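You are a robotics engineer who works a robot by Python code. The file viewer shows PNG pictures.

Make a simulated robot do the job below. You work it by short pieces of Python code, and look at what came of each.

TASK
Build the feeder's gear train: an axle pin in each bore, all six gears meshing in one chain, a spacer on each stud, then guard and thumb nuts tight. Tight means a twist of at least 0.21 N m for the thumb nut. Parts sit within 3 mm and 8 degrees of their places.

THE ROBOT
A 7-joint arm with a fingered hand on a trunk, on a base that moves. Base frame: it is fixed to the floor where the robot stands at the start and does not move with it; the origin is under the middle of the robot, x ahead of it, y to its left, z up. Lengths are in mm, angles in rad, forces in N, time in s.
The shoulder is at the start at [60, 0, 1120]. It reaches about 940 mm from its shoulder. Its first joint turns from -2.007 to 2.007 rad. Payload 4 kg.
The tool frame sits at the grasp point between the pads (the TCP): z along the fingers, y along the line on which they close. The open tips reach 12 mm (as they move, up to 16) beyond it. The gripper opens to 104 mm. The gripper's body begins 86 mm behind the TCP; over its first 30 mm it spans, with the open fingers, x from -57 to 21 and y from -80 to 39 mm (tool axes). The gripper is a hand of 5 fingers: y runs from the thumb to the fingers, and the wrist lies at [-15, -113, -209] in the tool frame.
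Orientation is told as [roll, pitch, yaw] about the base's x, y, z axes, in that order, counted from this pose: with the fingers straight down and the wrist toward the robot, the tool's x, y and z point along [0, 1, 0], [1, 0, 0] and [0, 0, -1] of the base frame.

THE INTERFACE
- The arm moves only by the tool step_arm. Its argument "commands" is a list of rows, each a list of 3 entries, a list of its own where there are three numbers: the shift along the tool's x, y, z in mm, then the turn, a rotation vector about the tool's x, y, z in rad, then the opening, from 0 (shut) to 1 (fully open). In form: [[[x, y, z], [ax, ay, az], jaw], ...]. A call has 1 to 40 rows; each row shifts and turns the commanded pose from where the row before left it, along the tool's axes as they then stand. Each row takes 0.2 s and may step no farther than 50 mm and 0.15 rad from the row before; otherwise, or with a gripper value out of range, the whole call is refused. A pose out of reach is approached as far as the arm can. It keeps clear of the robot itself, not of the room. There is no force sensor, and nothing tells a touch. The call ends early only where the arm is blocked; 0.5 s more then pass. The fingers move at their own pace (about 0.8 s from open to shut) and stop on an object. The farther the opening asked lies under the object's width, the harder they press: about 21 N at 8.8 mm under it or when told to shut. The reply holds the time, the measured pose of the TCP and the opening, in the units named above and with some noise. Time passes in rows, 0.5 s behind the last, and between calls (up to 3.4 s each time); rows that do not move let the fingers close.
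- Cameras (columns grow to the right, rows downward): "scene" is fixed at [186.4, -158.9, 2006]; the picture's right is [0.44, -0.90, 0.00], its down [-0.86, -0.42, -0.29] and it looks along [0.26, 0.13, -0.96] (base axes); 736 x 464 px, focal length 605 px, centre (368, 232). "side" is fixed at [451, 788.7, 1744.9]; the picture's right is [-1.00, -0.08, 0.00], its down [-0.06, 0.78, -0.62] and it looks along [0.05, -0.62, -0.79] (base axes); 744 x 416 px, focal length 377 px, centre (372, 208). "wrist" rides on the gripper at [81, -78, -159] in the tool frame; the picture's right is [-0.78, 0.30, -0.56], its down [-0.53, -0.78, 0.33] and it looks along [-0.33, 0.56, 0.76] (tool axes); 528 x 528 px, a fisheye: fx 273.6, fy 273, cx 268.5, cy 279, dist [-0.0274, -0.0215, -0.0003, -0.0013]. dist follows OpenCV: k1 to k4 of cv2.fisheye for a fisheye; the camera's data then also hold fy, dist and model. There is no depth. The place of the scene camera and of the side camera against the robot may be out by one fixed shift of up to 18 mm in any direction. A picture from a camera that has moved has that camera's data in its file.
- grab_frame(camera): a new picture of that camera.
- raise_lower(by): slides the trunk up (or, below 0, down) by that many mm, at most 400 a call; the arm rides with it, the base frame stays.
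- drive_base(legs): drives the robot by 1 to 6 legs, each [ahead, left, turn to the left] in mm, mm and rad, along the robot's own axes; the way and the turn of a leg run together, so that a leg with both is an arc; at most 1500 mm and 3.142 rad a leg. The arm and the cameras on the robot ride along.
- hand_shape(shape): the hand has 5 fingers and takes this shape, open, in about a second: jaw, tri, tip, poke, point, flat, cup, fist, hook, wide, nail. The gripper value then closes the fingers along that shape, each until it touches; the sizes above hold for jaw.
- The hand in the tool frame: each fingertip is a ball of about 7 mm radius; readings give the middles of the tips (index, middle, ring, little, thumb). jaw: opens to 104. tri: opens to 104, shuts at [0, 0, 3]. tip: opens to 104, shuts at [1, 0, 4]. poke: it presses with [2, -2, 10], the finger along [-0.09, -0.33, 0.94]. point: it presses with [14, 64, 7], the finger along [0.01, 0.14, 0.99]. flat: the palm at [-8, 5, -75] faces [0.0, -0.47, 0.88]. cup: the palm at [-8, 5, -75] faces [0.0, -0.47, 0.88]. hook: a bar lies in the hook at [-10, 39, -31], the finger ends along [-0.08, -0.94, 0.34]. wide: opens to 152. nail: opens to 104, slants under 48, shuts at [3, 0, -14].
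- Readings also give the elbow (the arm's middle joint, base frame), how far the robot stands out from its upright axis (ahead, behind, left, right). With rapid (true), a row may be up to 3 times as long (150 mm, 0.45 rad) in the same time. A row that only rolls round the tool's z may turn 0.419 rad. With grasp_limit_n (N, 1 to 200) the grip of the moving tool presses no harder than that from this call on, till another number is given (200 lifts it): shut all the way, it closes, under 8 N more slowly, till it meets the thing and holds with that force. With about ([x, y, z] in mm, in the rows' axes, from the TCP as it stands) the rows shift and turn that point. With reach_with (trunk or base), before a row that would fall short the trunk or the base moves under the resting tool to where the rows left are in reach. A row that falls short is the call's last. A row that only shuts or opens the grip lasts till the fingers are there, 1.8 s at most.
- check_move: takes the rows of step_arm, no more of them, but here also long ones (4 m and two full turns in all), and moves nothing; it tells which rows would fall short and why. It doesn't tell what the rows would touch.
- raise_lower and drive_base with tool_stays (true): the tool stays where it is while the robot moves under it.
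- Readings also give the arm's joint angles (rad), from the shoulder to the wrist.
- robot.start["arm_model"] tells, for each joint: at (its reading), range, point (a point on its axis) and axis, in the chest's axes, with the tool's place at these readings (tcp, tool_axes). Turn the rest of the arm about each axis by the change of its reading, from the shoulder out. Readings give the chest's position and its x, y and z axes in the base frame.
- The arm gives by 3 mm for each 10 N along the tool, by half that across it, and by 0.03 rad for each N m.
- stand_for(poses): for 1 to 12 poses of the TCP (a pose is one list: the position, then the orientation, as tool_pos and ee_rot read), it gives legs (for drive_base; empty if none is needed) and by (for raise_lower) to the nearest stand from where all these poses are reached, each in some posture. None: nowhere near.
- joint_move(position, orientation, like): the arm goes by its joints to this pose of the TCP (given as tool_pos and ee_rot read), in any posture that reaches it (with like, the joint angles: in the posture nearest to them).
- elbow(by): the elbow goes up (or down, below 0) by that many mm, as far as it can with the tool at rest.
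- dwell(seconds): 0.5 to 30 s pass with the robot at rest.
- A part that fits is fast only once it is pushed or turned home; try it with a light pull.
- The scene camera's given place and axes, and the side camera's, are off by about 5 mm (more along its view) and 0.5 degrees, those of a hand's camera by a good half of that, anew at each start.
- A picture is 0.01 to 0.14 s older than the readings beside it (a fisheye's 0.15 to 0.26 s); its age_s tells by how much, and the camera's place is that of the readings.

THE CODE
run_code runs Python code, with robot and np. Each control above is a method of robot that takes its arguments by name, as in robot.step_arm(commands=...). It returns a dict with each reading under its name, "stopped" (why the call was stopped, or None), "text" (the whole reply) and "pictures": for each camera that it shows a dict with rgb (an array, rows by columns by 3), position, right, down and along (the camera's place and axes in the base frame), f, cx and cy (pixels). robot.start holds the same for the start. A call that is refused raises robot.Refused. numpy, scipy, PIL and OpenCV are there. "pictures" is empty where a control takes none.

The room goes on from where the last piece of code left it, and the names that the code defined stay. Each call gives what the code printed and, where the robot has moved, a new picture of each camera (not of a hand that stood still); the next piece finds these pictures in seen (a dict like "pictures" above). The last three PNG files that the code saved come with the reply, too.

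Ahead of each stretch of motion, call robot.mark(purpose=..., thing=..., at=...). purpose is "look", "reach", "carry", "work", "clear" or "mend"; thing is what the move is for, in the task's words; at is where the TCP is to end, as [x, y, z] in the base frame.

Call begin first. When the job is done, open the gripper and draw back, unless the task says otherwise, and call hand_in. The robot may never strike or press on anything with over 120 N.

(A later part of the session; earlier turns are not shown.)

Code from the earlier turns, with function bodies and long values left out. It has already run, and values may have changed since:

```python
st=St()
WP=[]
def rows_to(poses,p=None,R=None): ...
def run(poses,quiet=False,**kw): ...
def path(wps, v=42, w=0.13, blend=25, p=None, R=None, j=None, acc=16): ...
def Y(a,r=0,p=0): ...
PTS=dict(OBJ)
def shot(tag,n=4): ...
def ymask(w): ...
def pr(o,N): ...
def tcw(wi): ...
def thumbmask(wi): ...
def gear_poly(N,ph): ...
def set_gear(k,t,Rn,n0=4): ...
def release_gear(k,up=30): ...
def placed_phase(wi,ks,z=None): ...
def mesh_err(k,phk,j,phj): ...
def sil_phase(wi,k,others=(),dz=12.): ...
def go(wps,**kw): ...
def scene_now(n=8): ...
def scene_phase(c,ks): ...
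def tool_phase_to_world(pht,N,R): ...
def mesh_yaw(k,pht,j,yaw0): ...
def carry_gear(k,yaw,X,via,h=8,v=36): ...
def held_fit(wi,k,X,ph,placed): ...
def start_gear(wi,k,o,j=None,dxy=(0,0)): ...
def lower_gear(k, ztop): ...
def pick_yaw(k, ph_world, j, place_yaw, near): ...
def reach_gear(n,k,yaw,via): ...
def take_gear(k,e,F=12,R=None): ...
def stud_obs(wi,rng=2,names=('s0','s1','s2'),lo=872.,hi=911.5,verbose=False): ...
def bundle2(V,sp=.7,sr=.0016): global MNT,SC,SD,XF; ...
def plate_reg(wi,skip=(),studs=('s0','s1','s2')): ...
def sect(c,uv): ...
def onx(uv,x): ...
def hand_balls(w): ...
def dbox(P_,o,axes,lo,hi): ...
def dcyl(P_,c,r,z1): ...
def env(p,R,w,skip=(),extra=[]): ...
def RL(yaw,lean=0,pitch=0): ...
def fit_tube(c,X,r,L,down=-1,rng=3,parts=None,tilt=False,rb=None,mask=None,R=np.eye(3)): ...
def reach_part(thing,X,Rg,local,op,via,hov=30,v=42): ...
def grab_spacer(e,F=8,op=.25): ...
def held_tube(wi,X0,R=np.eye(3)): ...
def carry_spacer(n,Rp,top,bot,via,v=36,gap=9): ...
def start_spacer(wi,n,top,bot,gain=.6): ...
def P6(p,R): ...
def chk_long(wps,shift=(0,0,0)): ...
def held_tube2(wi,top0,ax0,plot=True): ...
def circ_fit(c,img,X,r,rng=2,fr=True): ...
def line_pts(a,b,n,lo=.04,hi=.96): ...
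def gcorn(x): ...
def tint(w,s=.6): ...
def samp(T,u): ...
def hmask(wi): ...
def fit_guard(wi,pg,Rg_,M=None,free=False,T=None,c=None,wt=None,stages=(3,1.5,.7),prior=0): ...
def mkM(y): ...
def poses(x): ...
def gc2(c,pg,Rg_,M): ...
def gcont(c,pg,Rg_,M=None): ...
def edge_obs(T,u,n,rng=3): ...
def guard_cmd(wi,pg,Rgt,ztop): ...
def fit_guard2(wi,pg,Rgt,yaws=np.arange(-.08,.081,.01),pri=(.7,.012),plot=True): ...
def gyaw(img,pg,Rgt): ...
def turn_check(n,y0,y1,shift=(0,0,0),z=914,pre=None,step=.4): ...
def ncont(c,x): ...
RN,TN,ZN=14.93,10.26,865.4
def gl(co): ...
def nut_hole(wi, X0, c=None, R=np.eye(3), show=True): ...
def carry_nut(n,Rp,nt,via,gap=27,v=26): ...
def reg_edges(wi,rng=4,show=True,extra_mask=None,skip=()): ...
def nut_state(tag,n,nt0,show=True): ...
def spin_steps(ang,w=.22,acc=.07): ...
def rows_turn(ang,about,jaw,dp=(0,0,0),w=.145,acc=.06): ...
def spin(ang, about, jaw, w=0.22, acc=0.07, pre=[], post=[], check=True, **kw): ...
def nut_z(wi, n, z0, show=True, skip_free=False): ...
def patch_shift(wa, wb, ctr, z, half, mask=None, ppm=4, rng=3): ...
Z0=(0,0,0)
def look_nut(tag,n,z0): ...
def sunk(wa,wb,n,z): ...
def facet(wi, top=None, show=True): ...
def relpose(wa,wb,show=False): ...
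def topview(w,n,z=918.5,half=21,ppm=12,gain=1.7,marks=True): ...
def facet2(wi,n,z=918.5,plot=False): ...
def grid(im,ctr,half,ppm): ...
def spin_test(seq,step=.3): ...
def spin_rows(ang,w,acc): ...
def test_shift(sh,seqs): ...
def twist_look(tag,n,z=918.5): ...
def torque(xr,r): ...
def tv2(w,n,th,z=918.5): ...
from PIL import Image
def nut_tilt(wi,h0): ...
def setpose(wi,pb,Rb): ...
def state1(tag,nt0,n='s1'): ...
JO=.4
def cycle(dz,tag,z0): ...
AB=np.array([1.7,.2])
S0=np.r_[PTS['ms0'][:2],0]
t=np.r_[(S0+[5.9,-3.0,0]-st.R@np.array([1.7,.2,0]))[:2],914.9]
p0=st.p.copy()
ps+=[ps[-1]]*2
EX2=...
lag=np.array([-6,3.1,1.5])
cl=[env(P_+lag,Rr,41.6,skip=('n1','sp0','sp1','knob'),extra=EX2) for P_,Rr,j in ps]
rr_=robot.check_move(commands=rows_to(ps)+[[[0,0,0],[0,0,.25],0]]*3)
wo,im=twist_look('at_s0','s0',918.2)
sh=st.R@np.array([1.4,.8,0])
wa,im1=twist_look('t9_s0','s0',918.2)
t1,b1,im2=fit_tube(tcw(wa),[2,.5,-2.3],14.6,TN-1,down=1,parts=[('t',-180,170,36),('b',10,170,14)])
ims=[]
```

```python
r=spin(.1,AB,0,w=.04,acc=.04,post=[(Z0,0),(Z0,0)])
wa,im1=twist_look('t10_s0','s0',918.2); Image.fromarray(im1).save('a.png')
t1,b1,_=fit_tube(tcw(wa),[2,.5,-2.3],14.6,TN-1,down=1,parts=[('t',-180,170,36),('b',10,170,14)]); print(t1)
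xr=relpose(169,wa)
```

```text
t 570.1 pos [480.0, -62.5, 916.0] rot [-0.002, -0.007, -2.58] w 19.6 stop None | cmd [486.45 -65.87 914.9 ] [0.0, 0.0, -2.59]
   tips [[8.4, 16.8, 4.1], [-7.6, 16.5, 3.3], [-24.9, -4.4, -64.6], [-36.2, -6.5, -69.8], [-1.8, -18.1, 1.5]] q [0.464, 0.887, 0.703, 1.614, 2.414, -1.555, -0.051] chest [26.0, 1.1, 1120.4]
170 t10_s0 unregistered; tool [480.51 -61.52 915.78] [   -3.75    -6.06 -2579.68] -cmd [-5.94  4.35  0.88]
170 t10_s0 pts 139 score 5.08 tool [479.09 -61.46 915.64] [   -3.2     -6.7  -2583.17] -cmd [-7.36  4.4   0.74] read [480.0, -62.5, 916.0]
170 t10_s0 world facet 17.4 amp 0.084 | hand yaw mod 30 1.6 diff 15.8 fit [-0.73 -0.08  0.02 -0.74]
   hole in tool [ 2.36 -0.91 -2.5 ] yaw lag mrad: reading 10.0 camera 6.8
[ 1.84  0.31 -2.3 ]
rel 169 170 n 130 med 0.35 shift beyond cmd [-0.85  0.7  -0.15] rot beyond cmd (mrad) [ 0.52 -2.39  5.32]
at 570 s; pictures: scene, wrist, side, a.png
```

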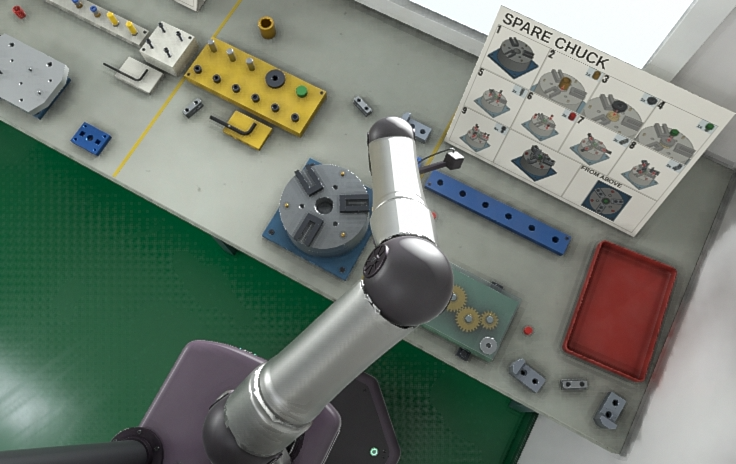

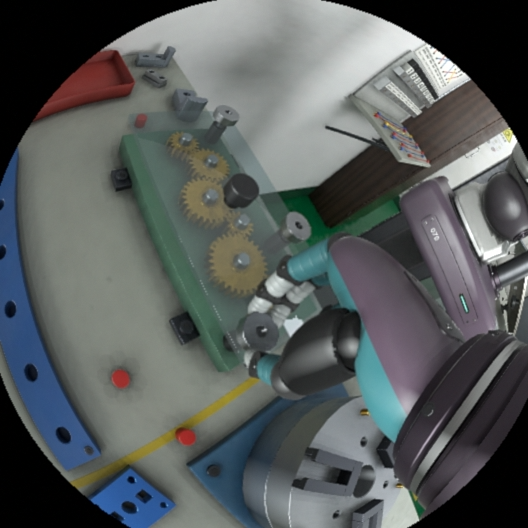

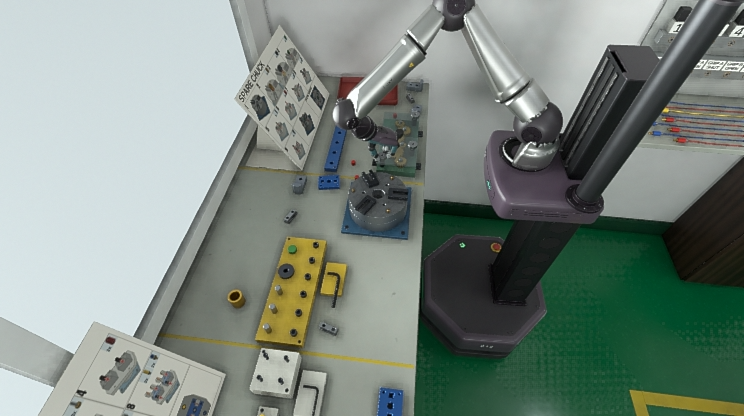

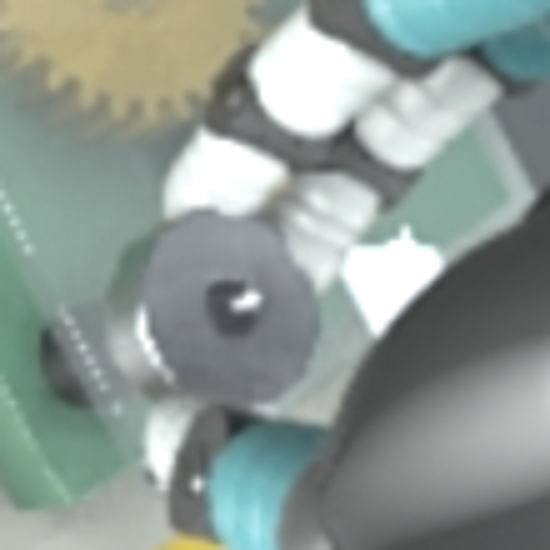

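```python
r=run([(st.p,st.R,j) for j in (.3,JO,JO,JO)])
wi,im2=twist_look('open4_s0','s0',918.2); Image.fromarray(np.hstack([im1,im2])).save('a.png')
xr=relpose(wa,wi); torque(xr,t1[:2])
```

```text
t 572.1 pos [480.2, -63.5, 915.8] rot [-0.002, -0.007, -2.59] w 39.8 stop None | cmd [486.45 -65.87 914.9 ] [0.0, 0.0, -2.59]
   tips [[7.6, 26.8, 4.6], [-8.3, 26.9, 3.6], [-24.9, -7.0, -56.4], [-37.2, -8.1, -63.2], [0.8, -28.8, 3.7]] q [0.466, 0.888, 0.702, 1.609, 2.419, -1.557, -0.045] chest [26.3, 0.8, 1120.4]
171 open4_s0 unregistered; tool [481.41 -62.48 915.95] [   -2.9     -6.57 -2590.54] -cmd [-5.04  3.39  1.05]
171 open4_s0 pts 140 score 5.26 tool [479.74 -62.44 915.46] [   -1.92    -7.28 -2593.88] -cmd [-6.71  3.43  0.56] read [480.2, -63.5, 915.8]
171 open4_s0 world facet 16.4 amp 0.073 | hand yaw mod 30 1.6 diff 14.8 fit [-0.93  0.16 -0.06 -0.49]
   hole in tool [ 1.28 -0.74 -2.5 ] yaw lag mrad: reading -0.0 camera -3.9
rel 170 171 n 136 med 0.2 shift beyond cmd [ 0.64 -1.02 -0.42] rot beyond cmd (mrad) [ -2.09   1.24 -11.08]
hand torque 0.369 side force [-8.   0.1] about the stud 0.372
at 572 s; pictures: scene, wrist, side, a.png
```

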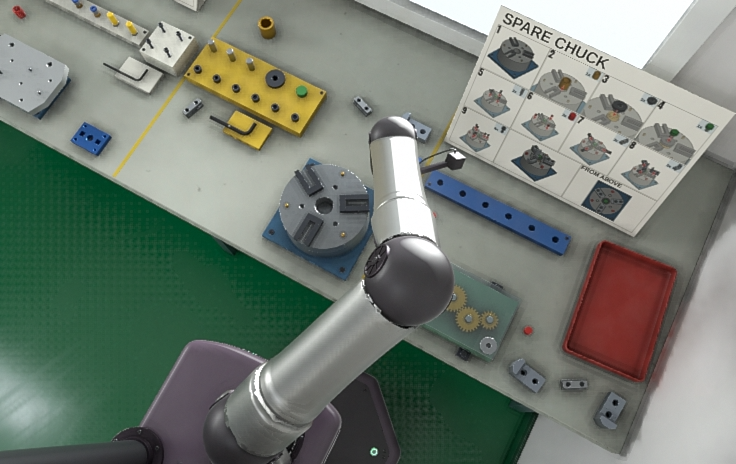

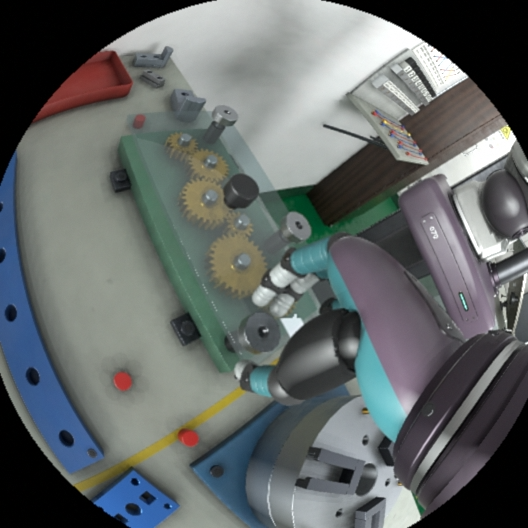

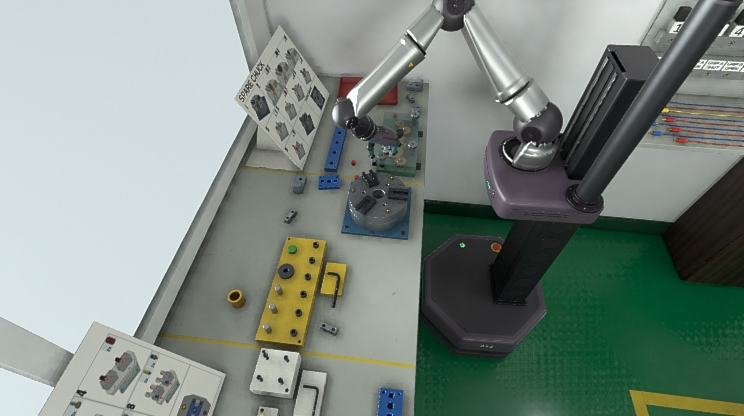

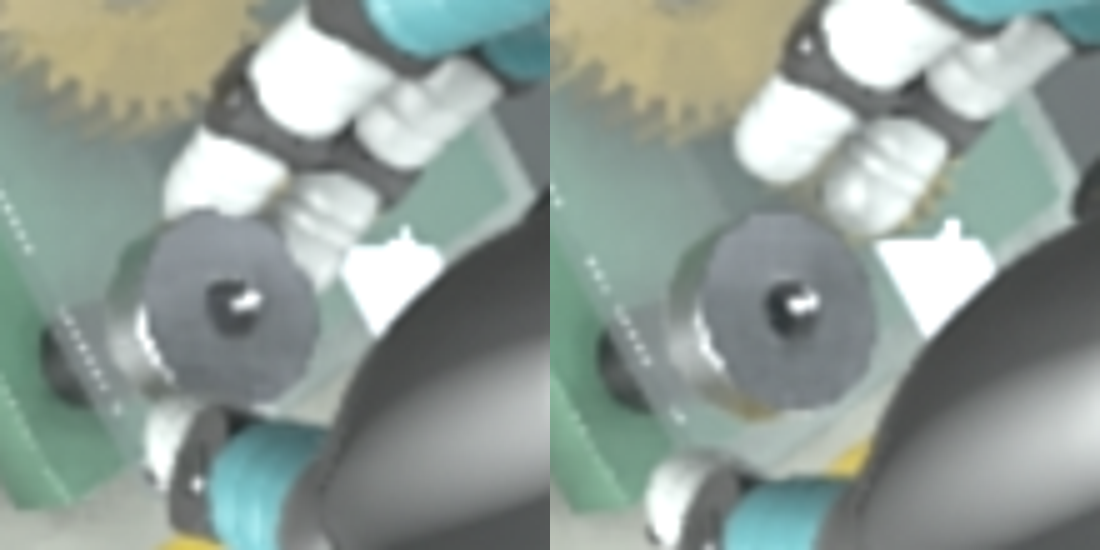

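```python
p0=st.p.copy(); tf=np.array([490,10,1085.])
ps=path([(p0+[0,0,45],None,None),(tf,Y(-2.3),1.0)],v=30,blend=14,acc=8); ps+=[ps[-1]]
cl=[env(P_+lag,Rr,j*104,skip=('n1','sp0','sp1','knob'),extra=EX2) for P_,Rr,j in ps]; print(cl); assert min(c_[0] for c_ in cl)>3
rr_=robot.check_move(commands=rows_to(ps)); assert 'every row' in rr_['text'],rr_['text']
robot.mark(purpose='clear',thing='thumb nut',at=[float(v) for v in tf])
r=run(ps)
def avg(cam,n=8):
    return np.mean([robot.grab_frame(camera=cam)['pictures'][cam]['rgb'].astype(float) for _ in range(n)],0).astype(np.uint8)
SC=avg('scene'); WR=avg('wrist')
Image.fromarray(SC).crop((350,215,540,380)).resize((190*7,165*7),Image.BICUBIC).save('a.png')
Image.fromarray(WR).resize((1320,1320),Image.BICUBIC).save('b.png')
```

```text
[(np.float64(5.6), 'nut0'), (np.float64(13.0), 'nut0'), (np.float64(31.2), 'nut0'), (np.float64(52.3), 'chuck'), (np.float64(57.5), 'chuck'), (np.float64(73.1), 'chuck'), (np.float64(94.3), 'chuck'), (np.float64(112.4), 'chuck'), (np.float64(124.5), 'chuck'), (np.float64(130.5), 'chuck'), (np.float64(130.5), 'chuck')]
t 574.6 pos [485.5, 13.1, 1085.5] rot [-0.003, -0.007, -2.299] w 98.0 stop None | cmd [ 490.   10. 1085.] [0.0, 0.0, -2.3]
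   tips [[7.9, 54.5, 4.7], [-9.0, 59.0, 4.2], [-25.1, -7.0, -54.7], [-35.8, -8.5, -61.9], [-0.1, -59.3, 1.5]] q [0.37, 0.613, 0.878, 1.511, 2.489, -1.876, -0.267] chest [26.1, 1.2, 1120.4]
at 575 s; pictures: scene, wrist, side, a.png, b.png
```

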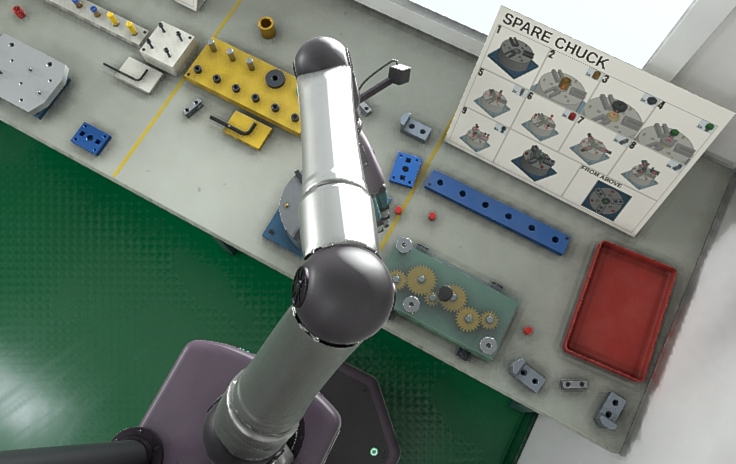

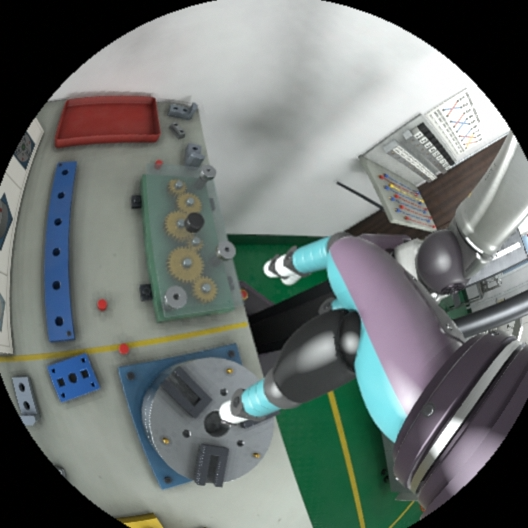

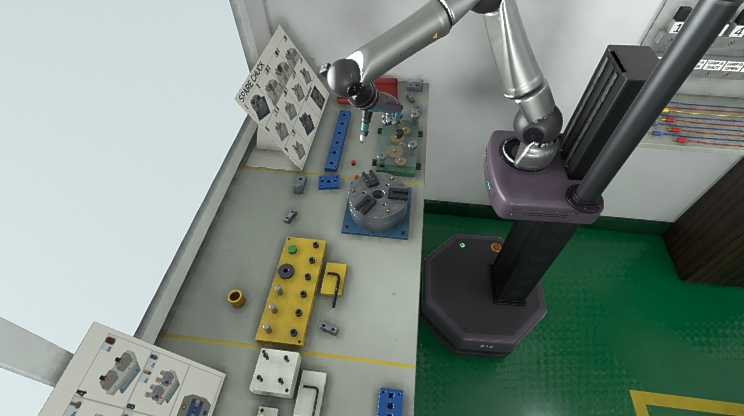

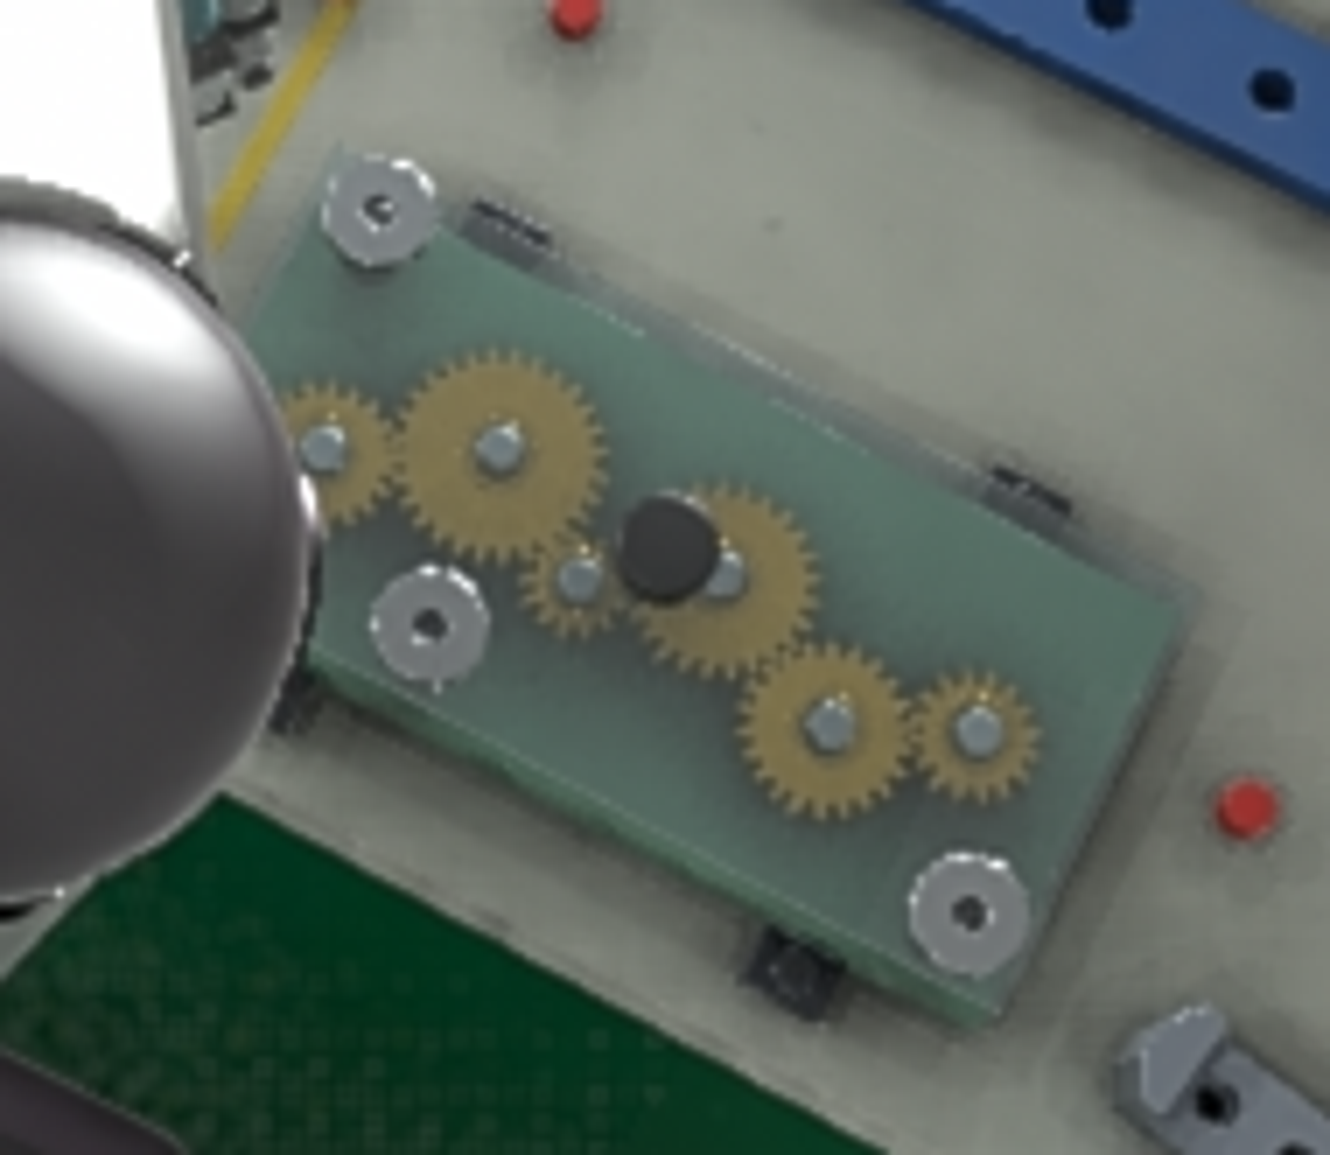

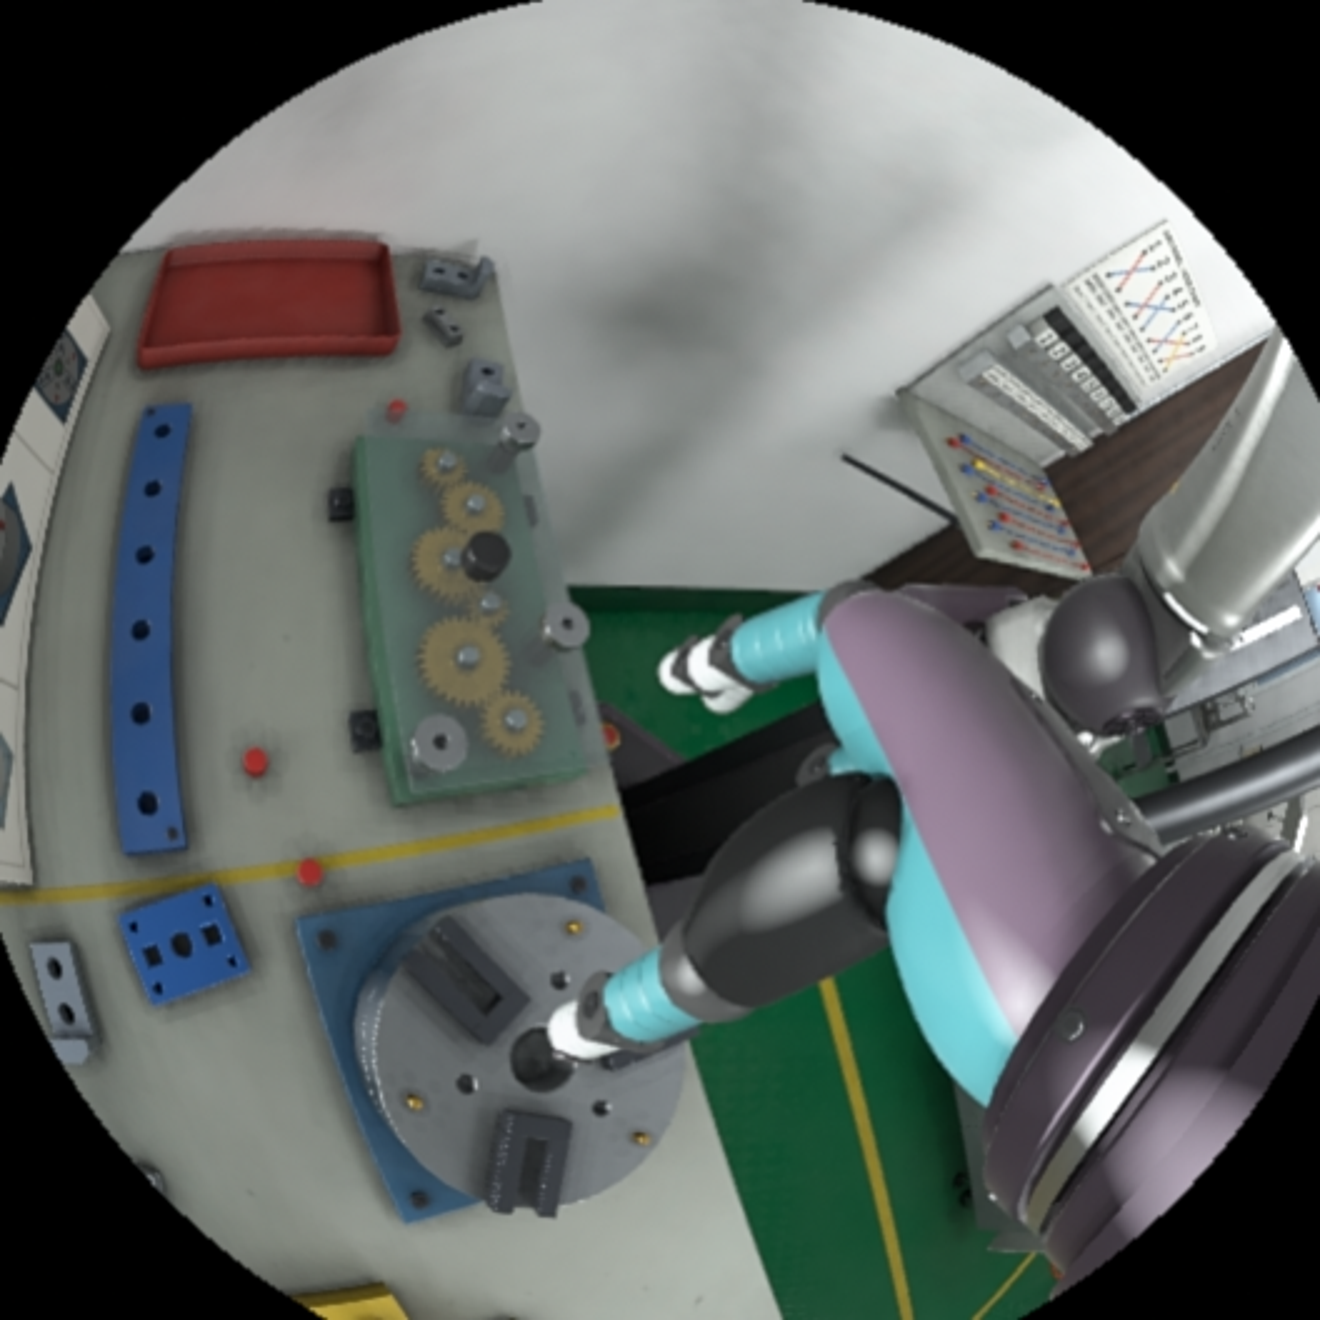

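```python
s0_=robot.start['pictures']['scene']['rgb']; d0=robot.start['pictures']['side']['rgb']; SD=avg('side')
up=lambda a,k:np.array(Image.fromarray(a).resize((a.shape[1]*k,a.shape[0]*k),Image.BICUBIC))
Image.fromarray(np.vstack([up(s0_,2),up(SC,2)])).save('a.png')
Image.fromarray(np.hstack([up(d0[40:416,120:460],2),up(SD[40:416,120:460],2)])).save('b.png')
```

```text
at 575 s; pictures: a.png, b.png
```

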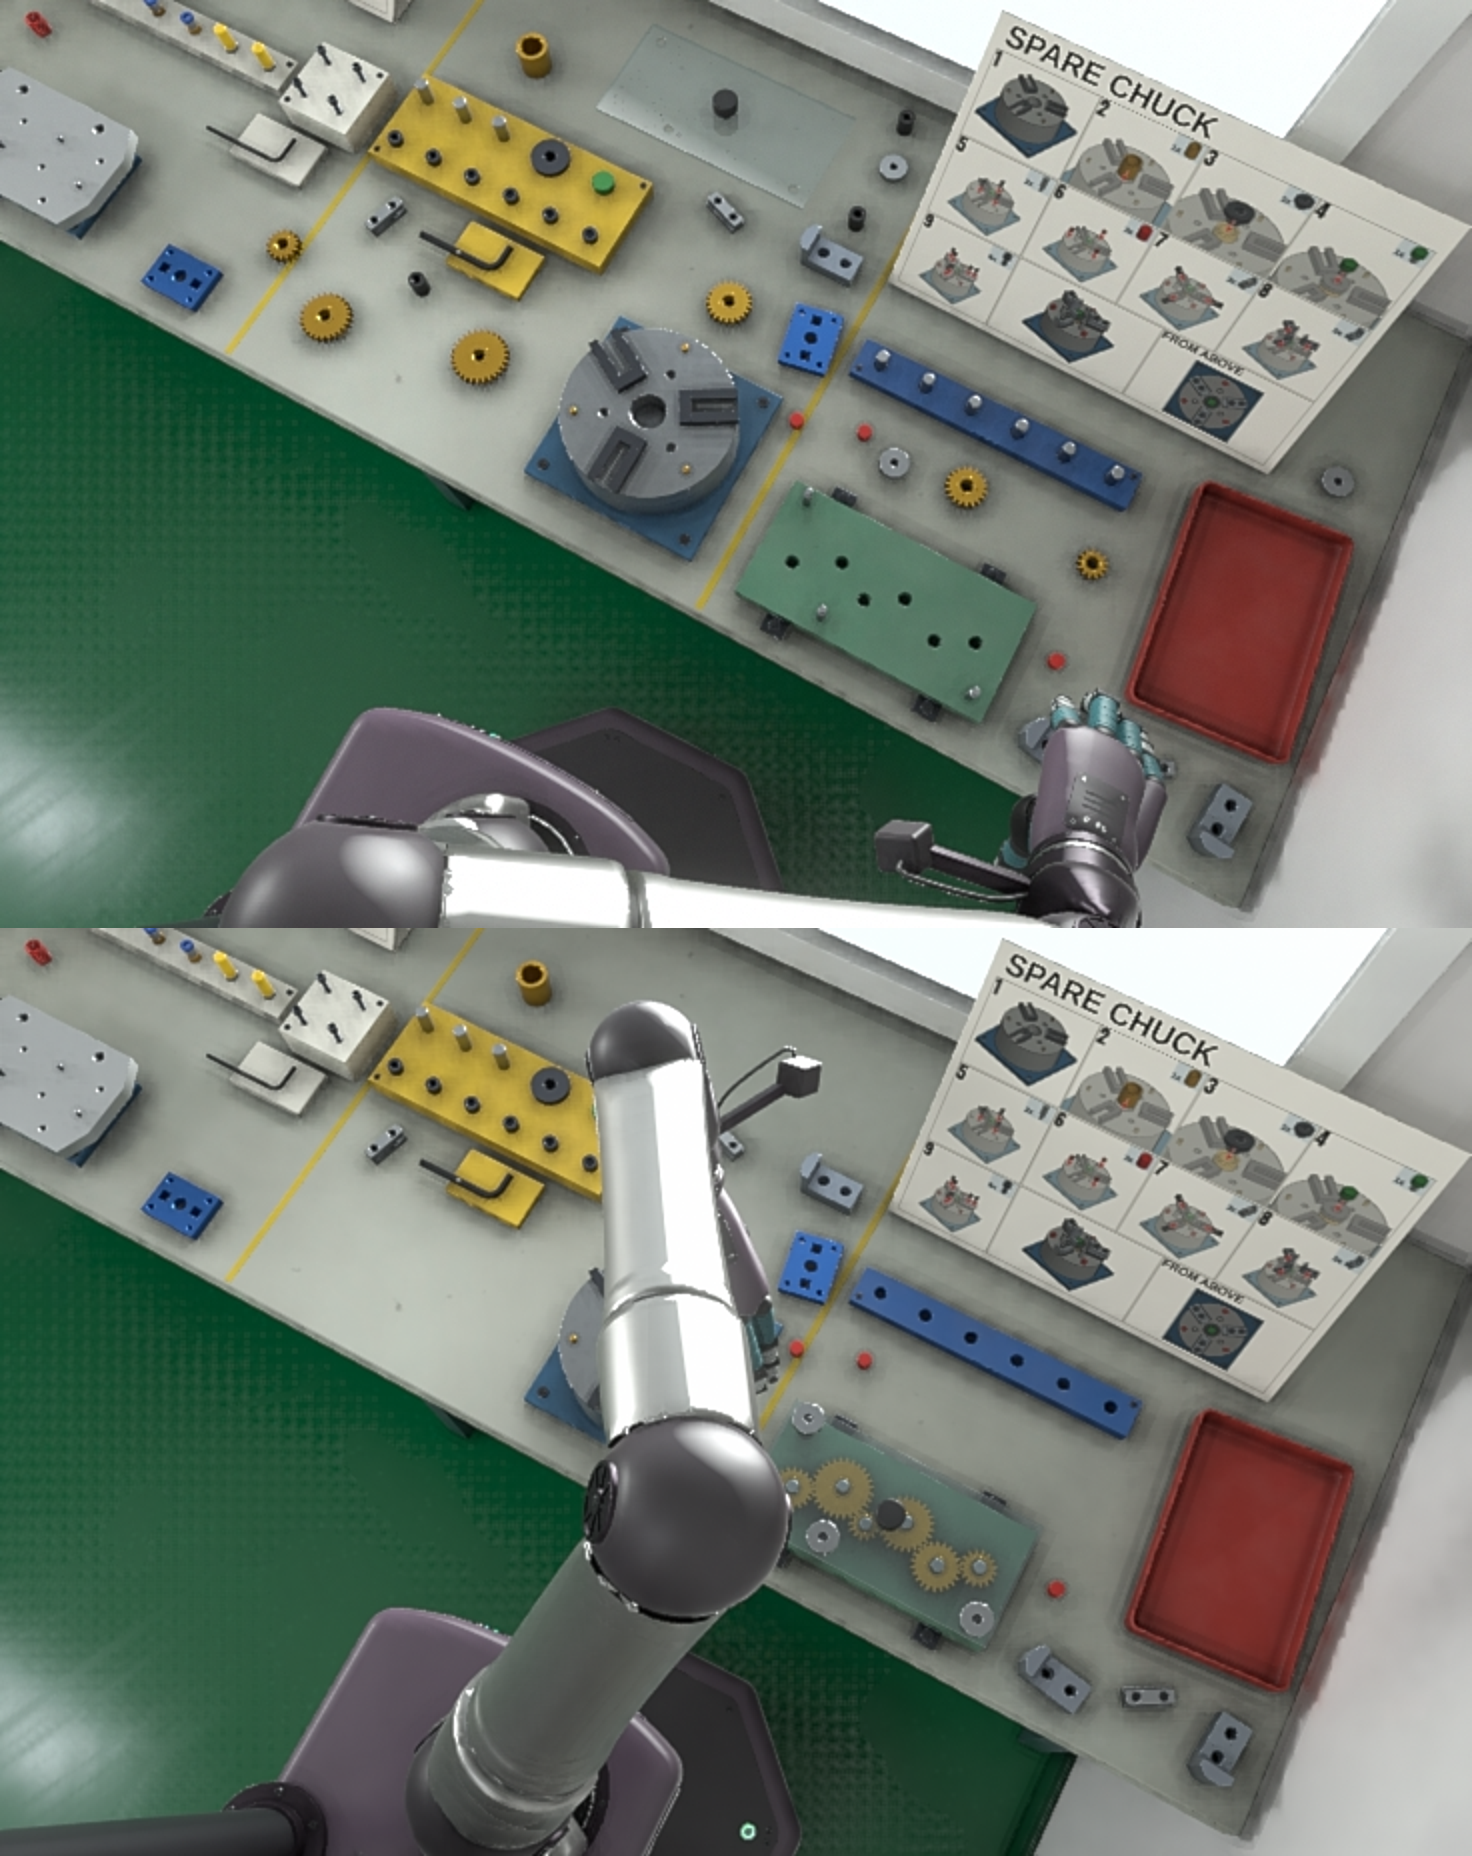

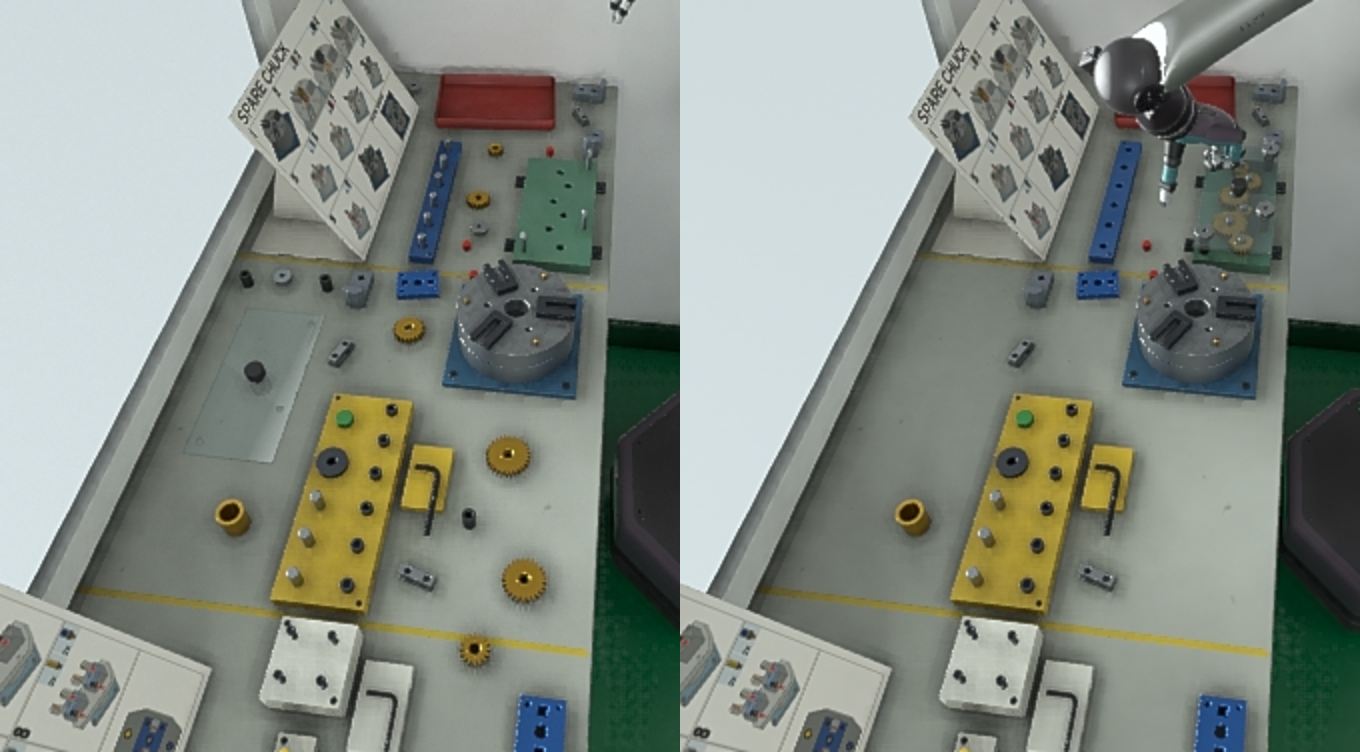

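Request:
hand_in()

```text
Handed in.
```

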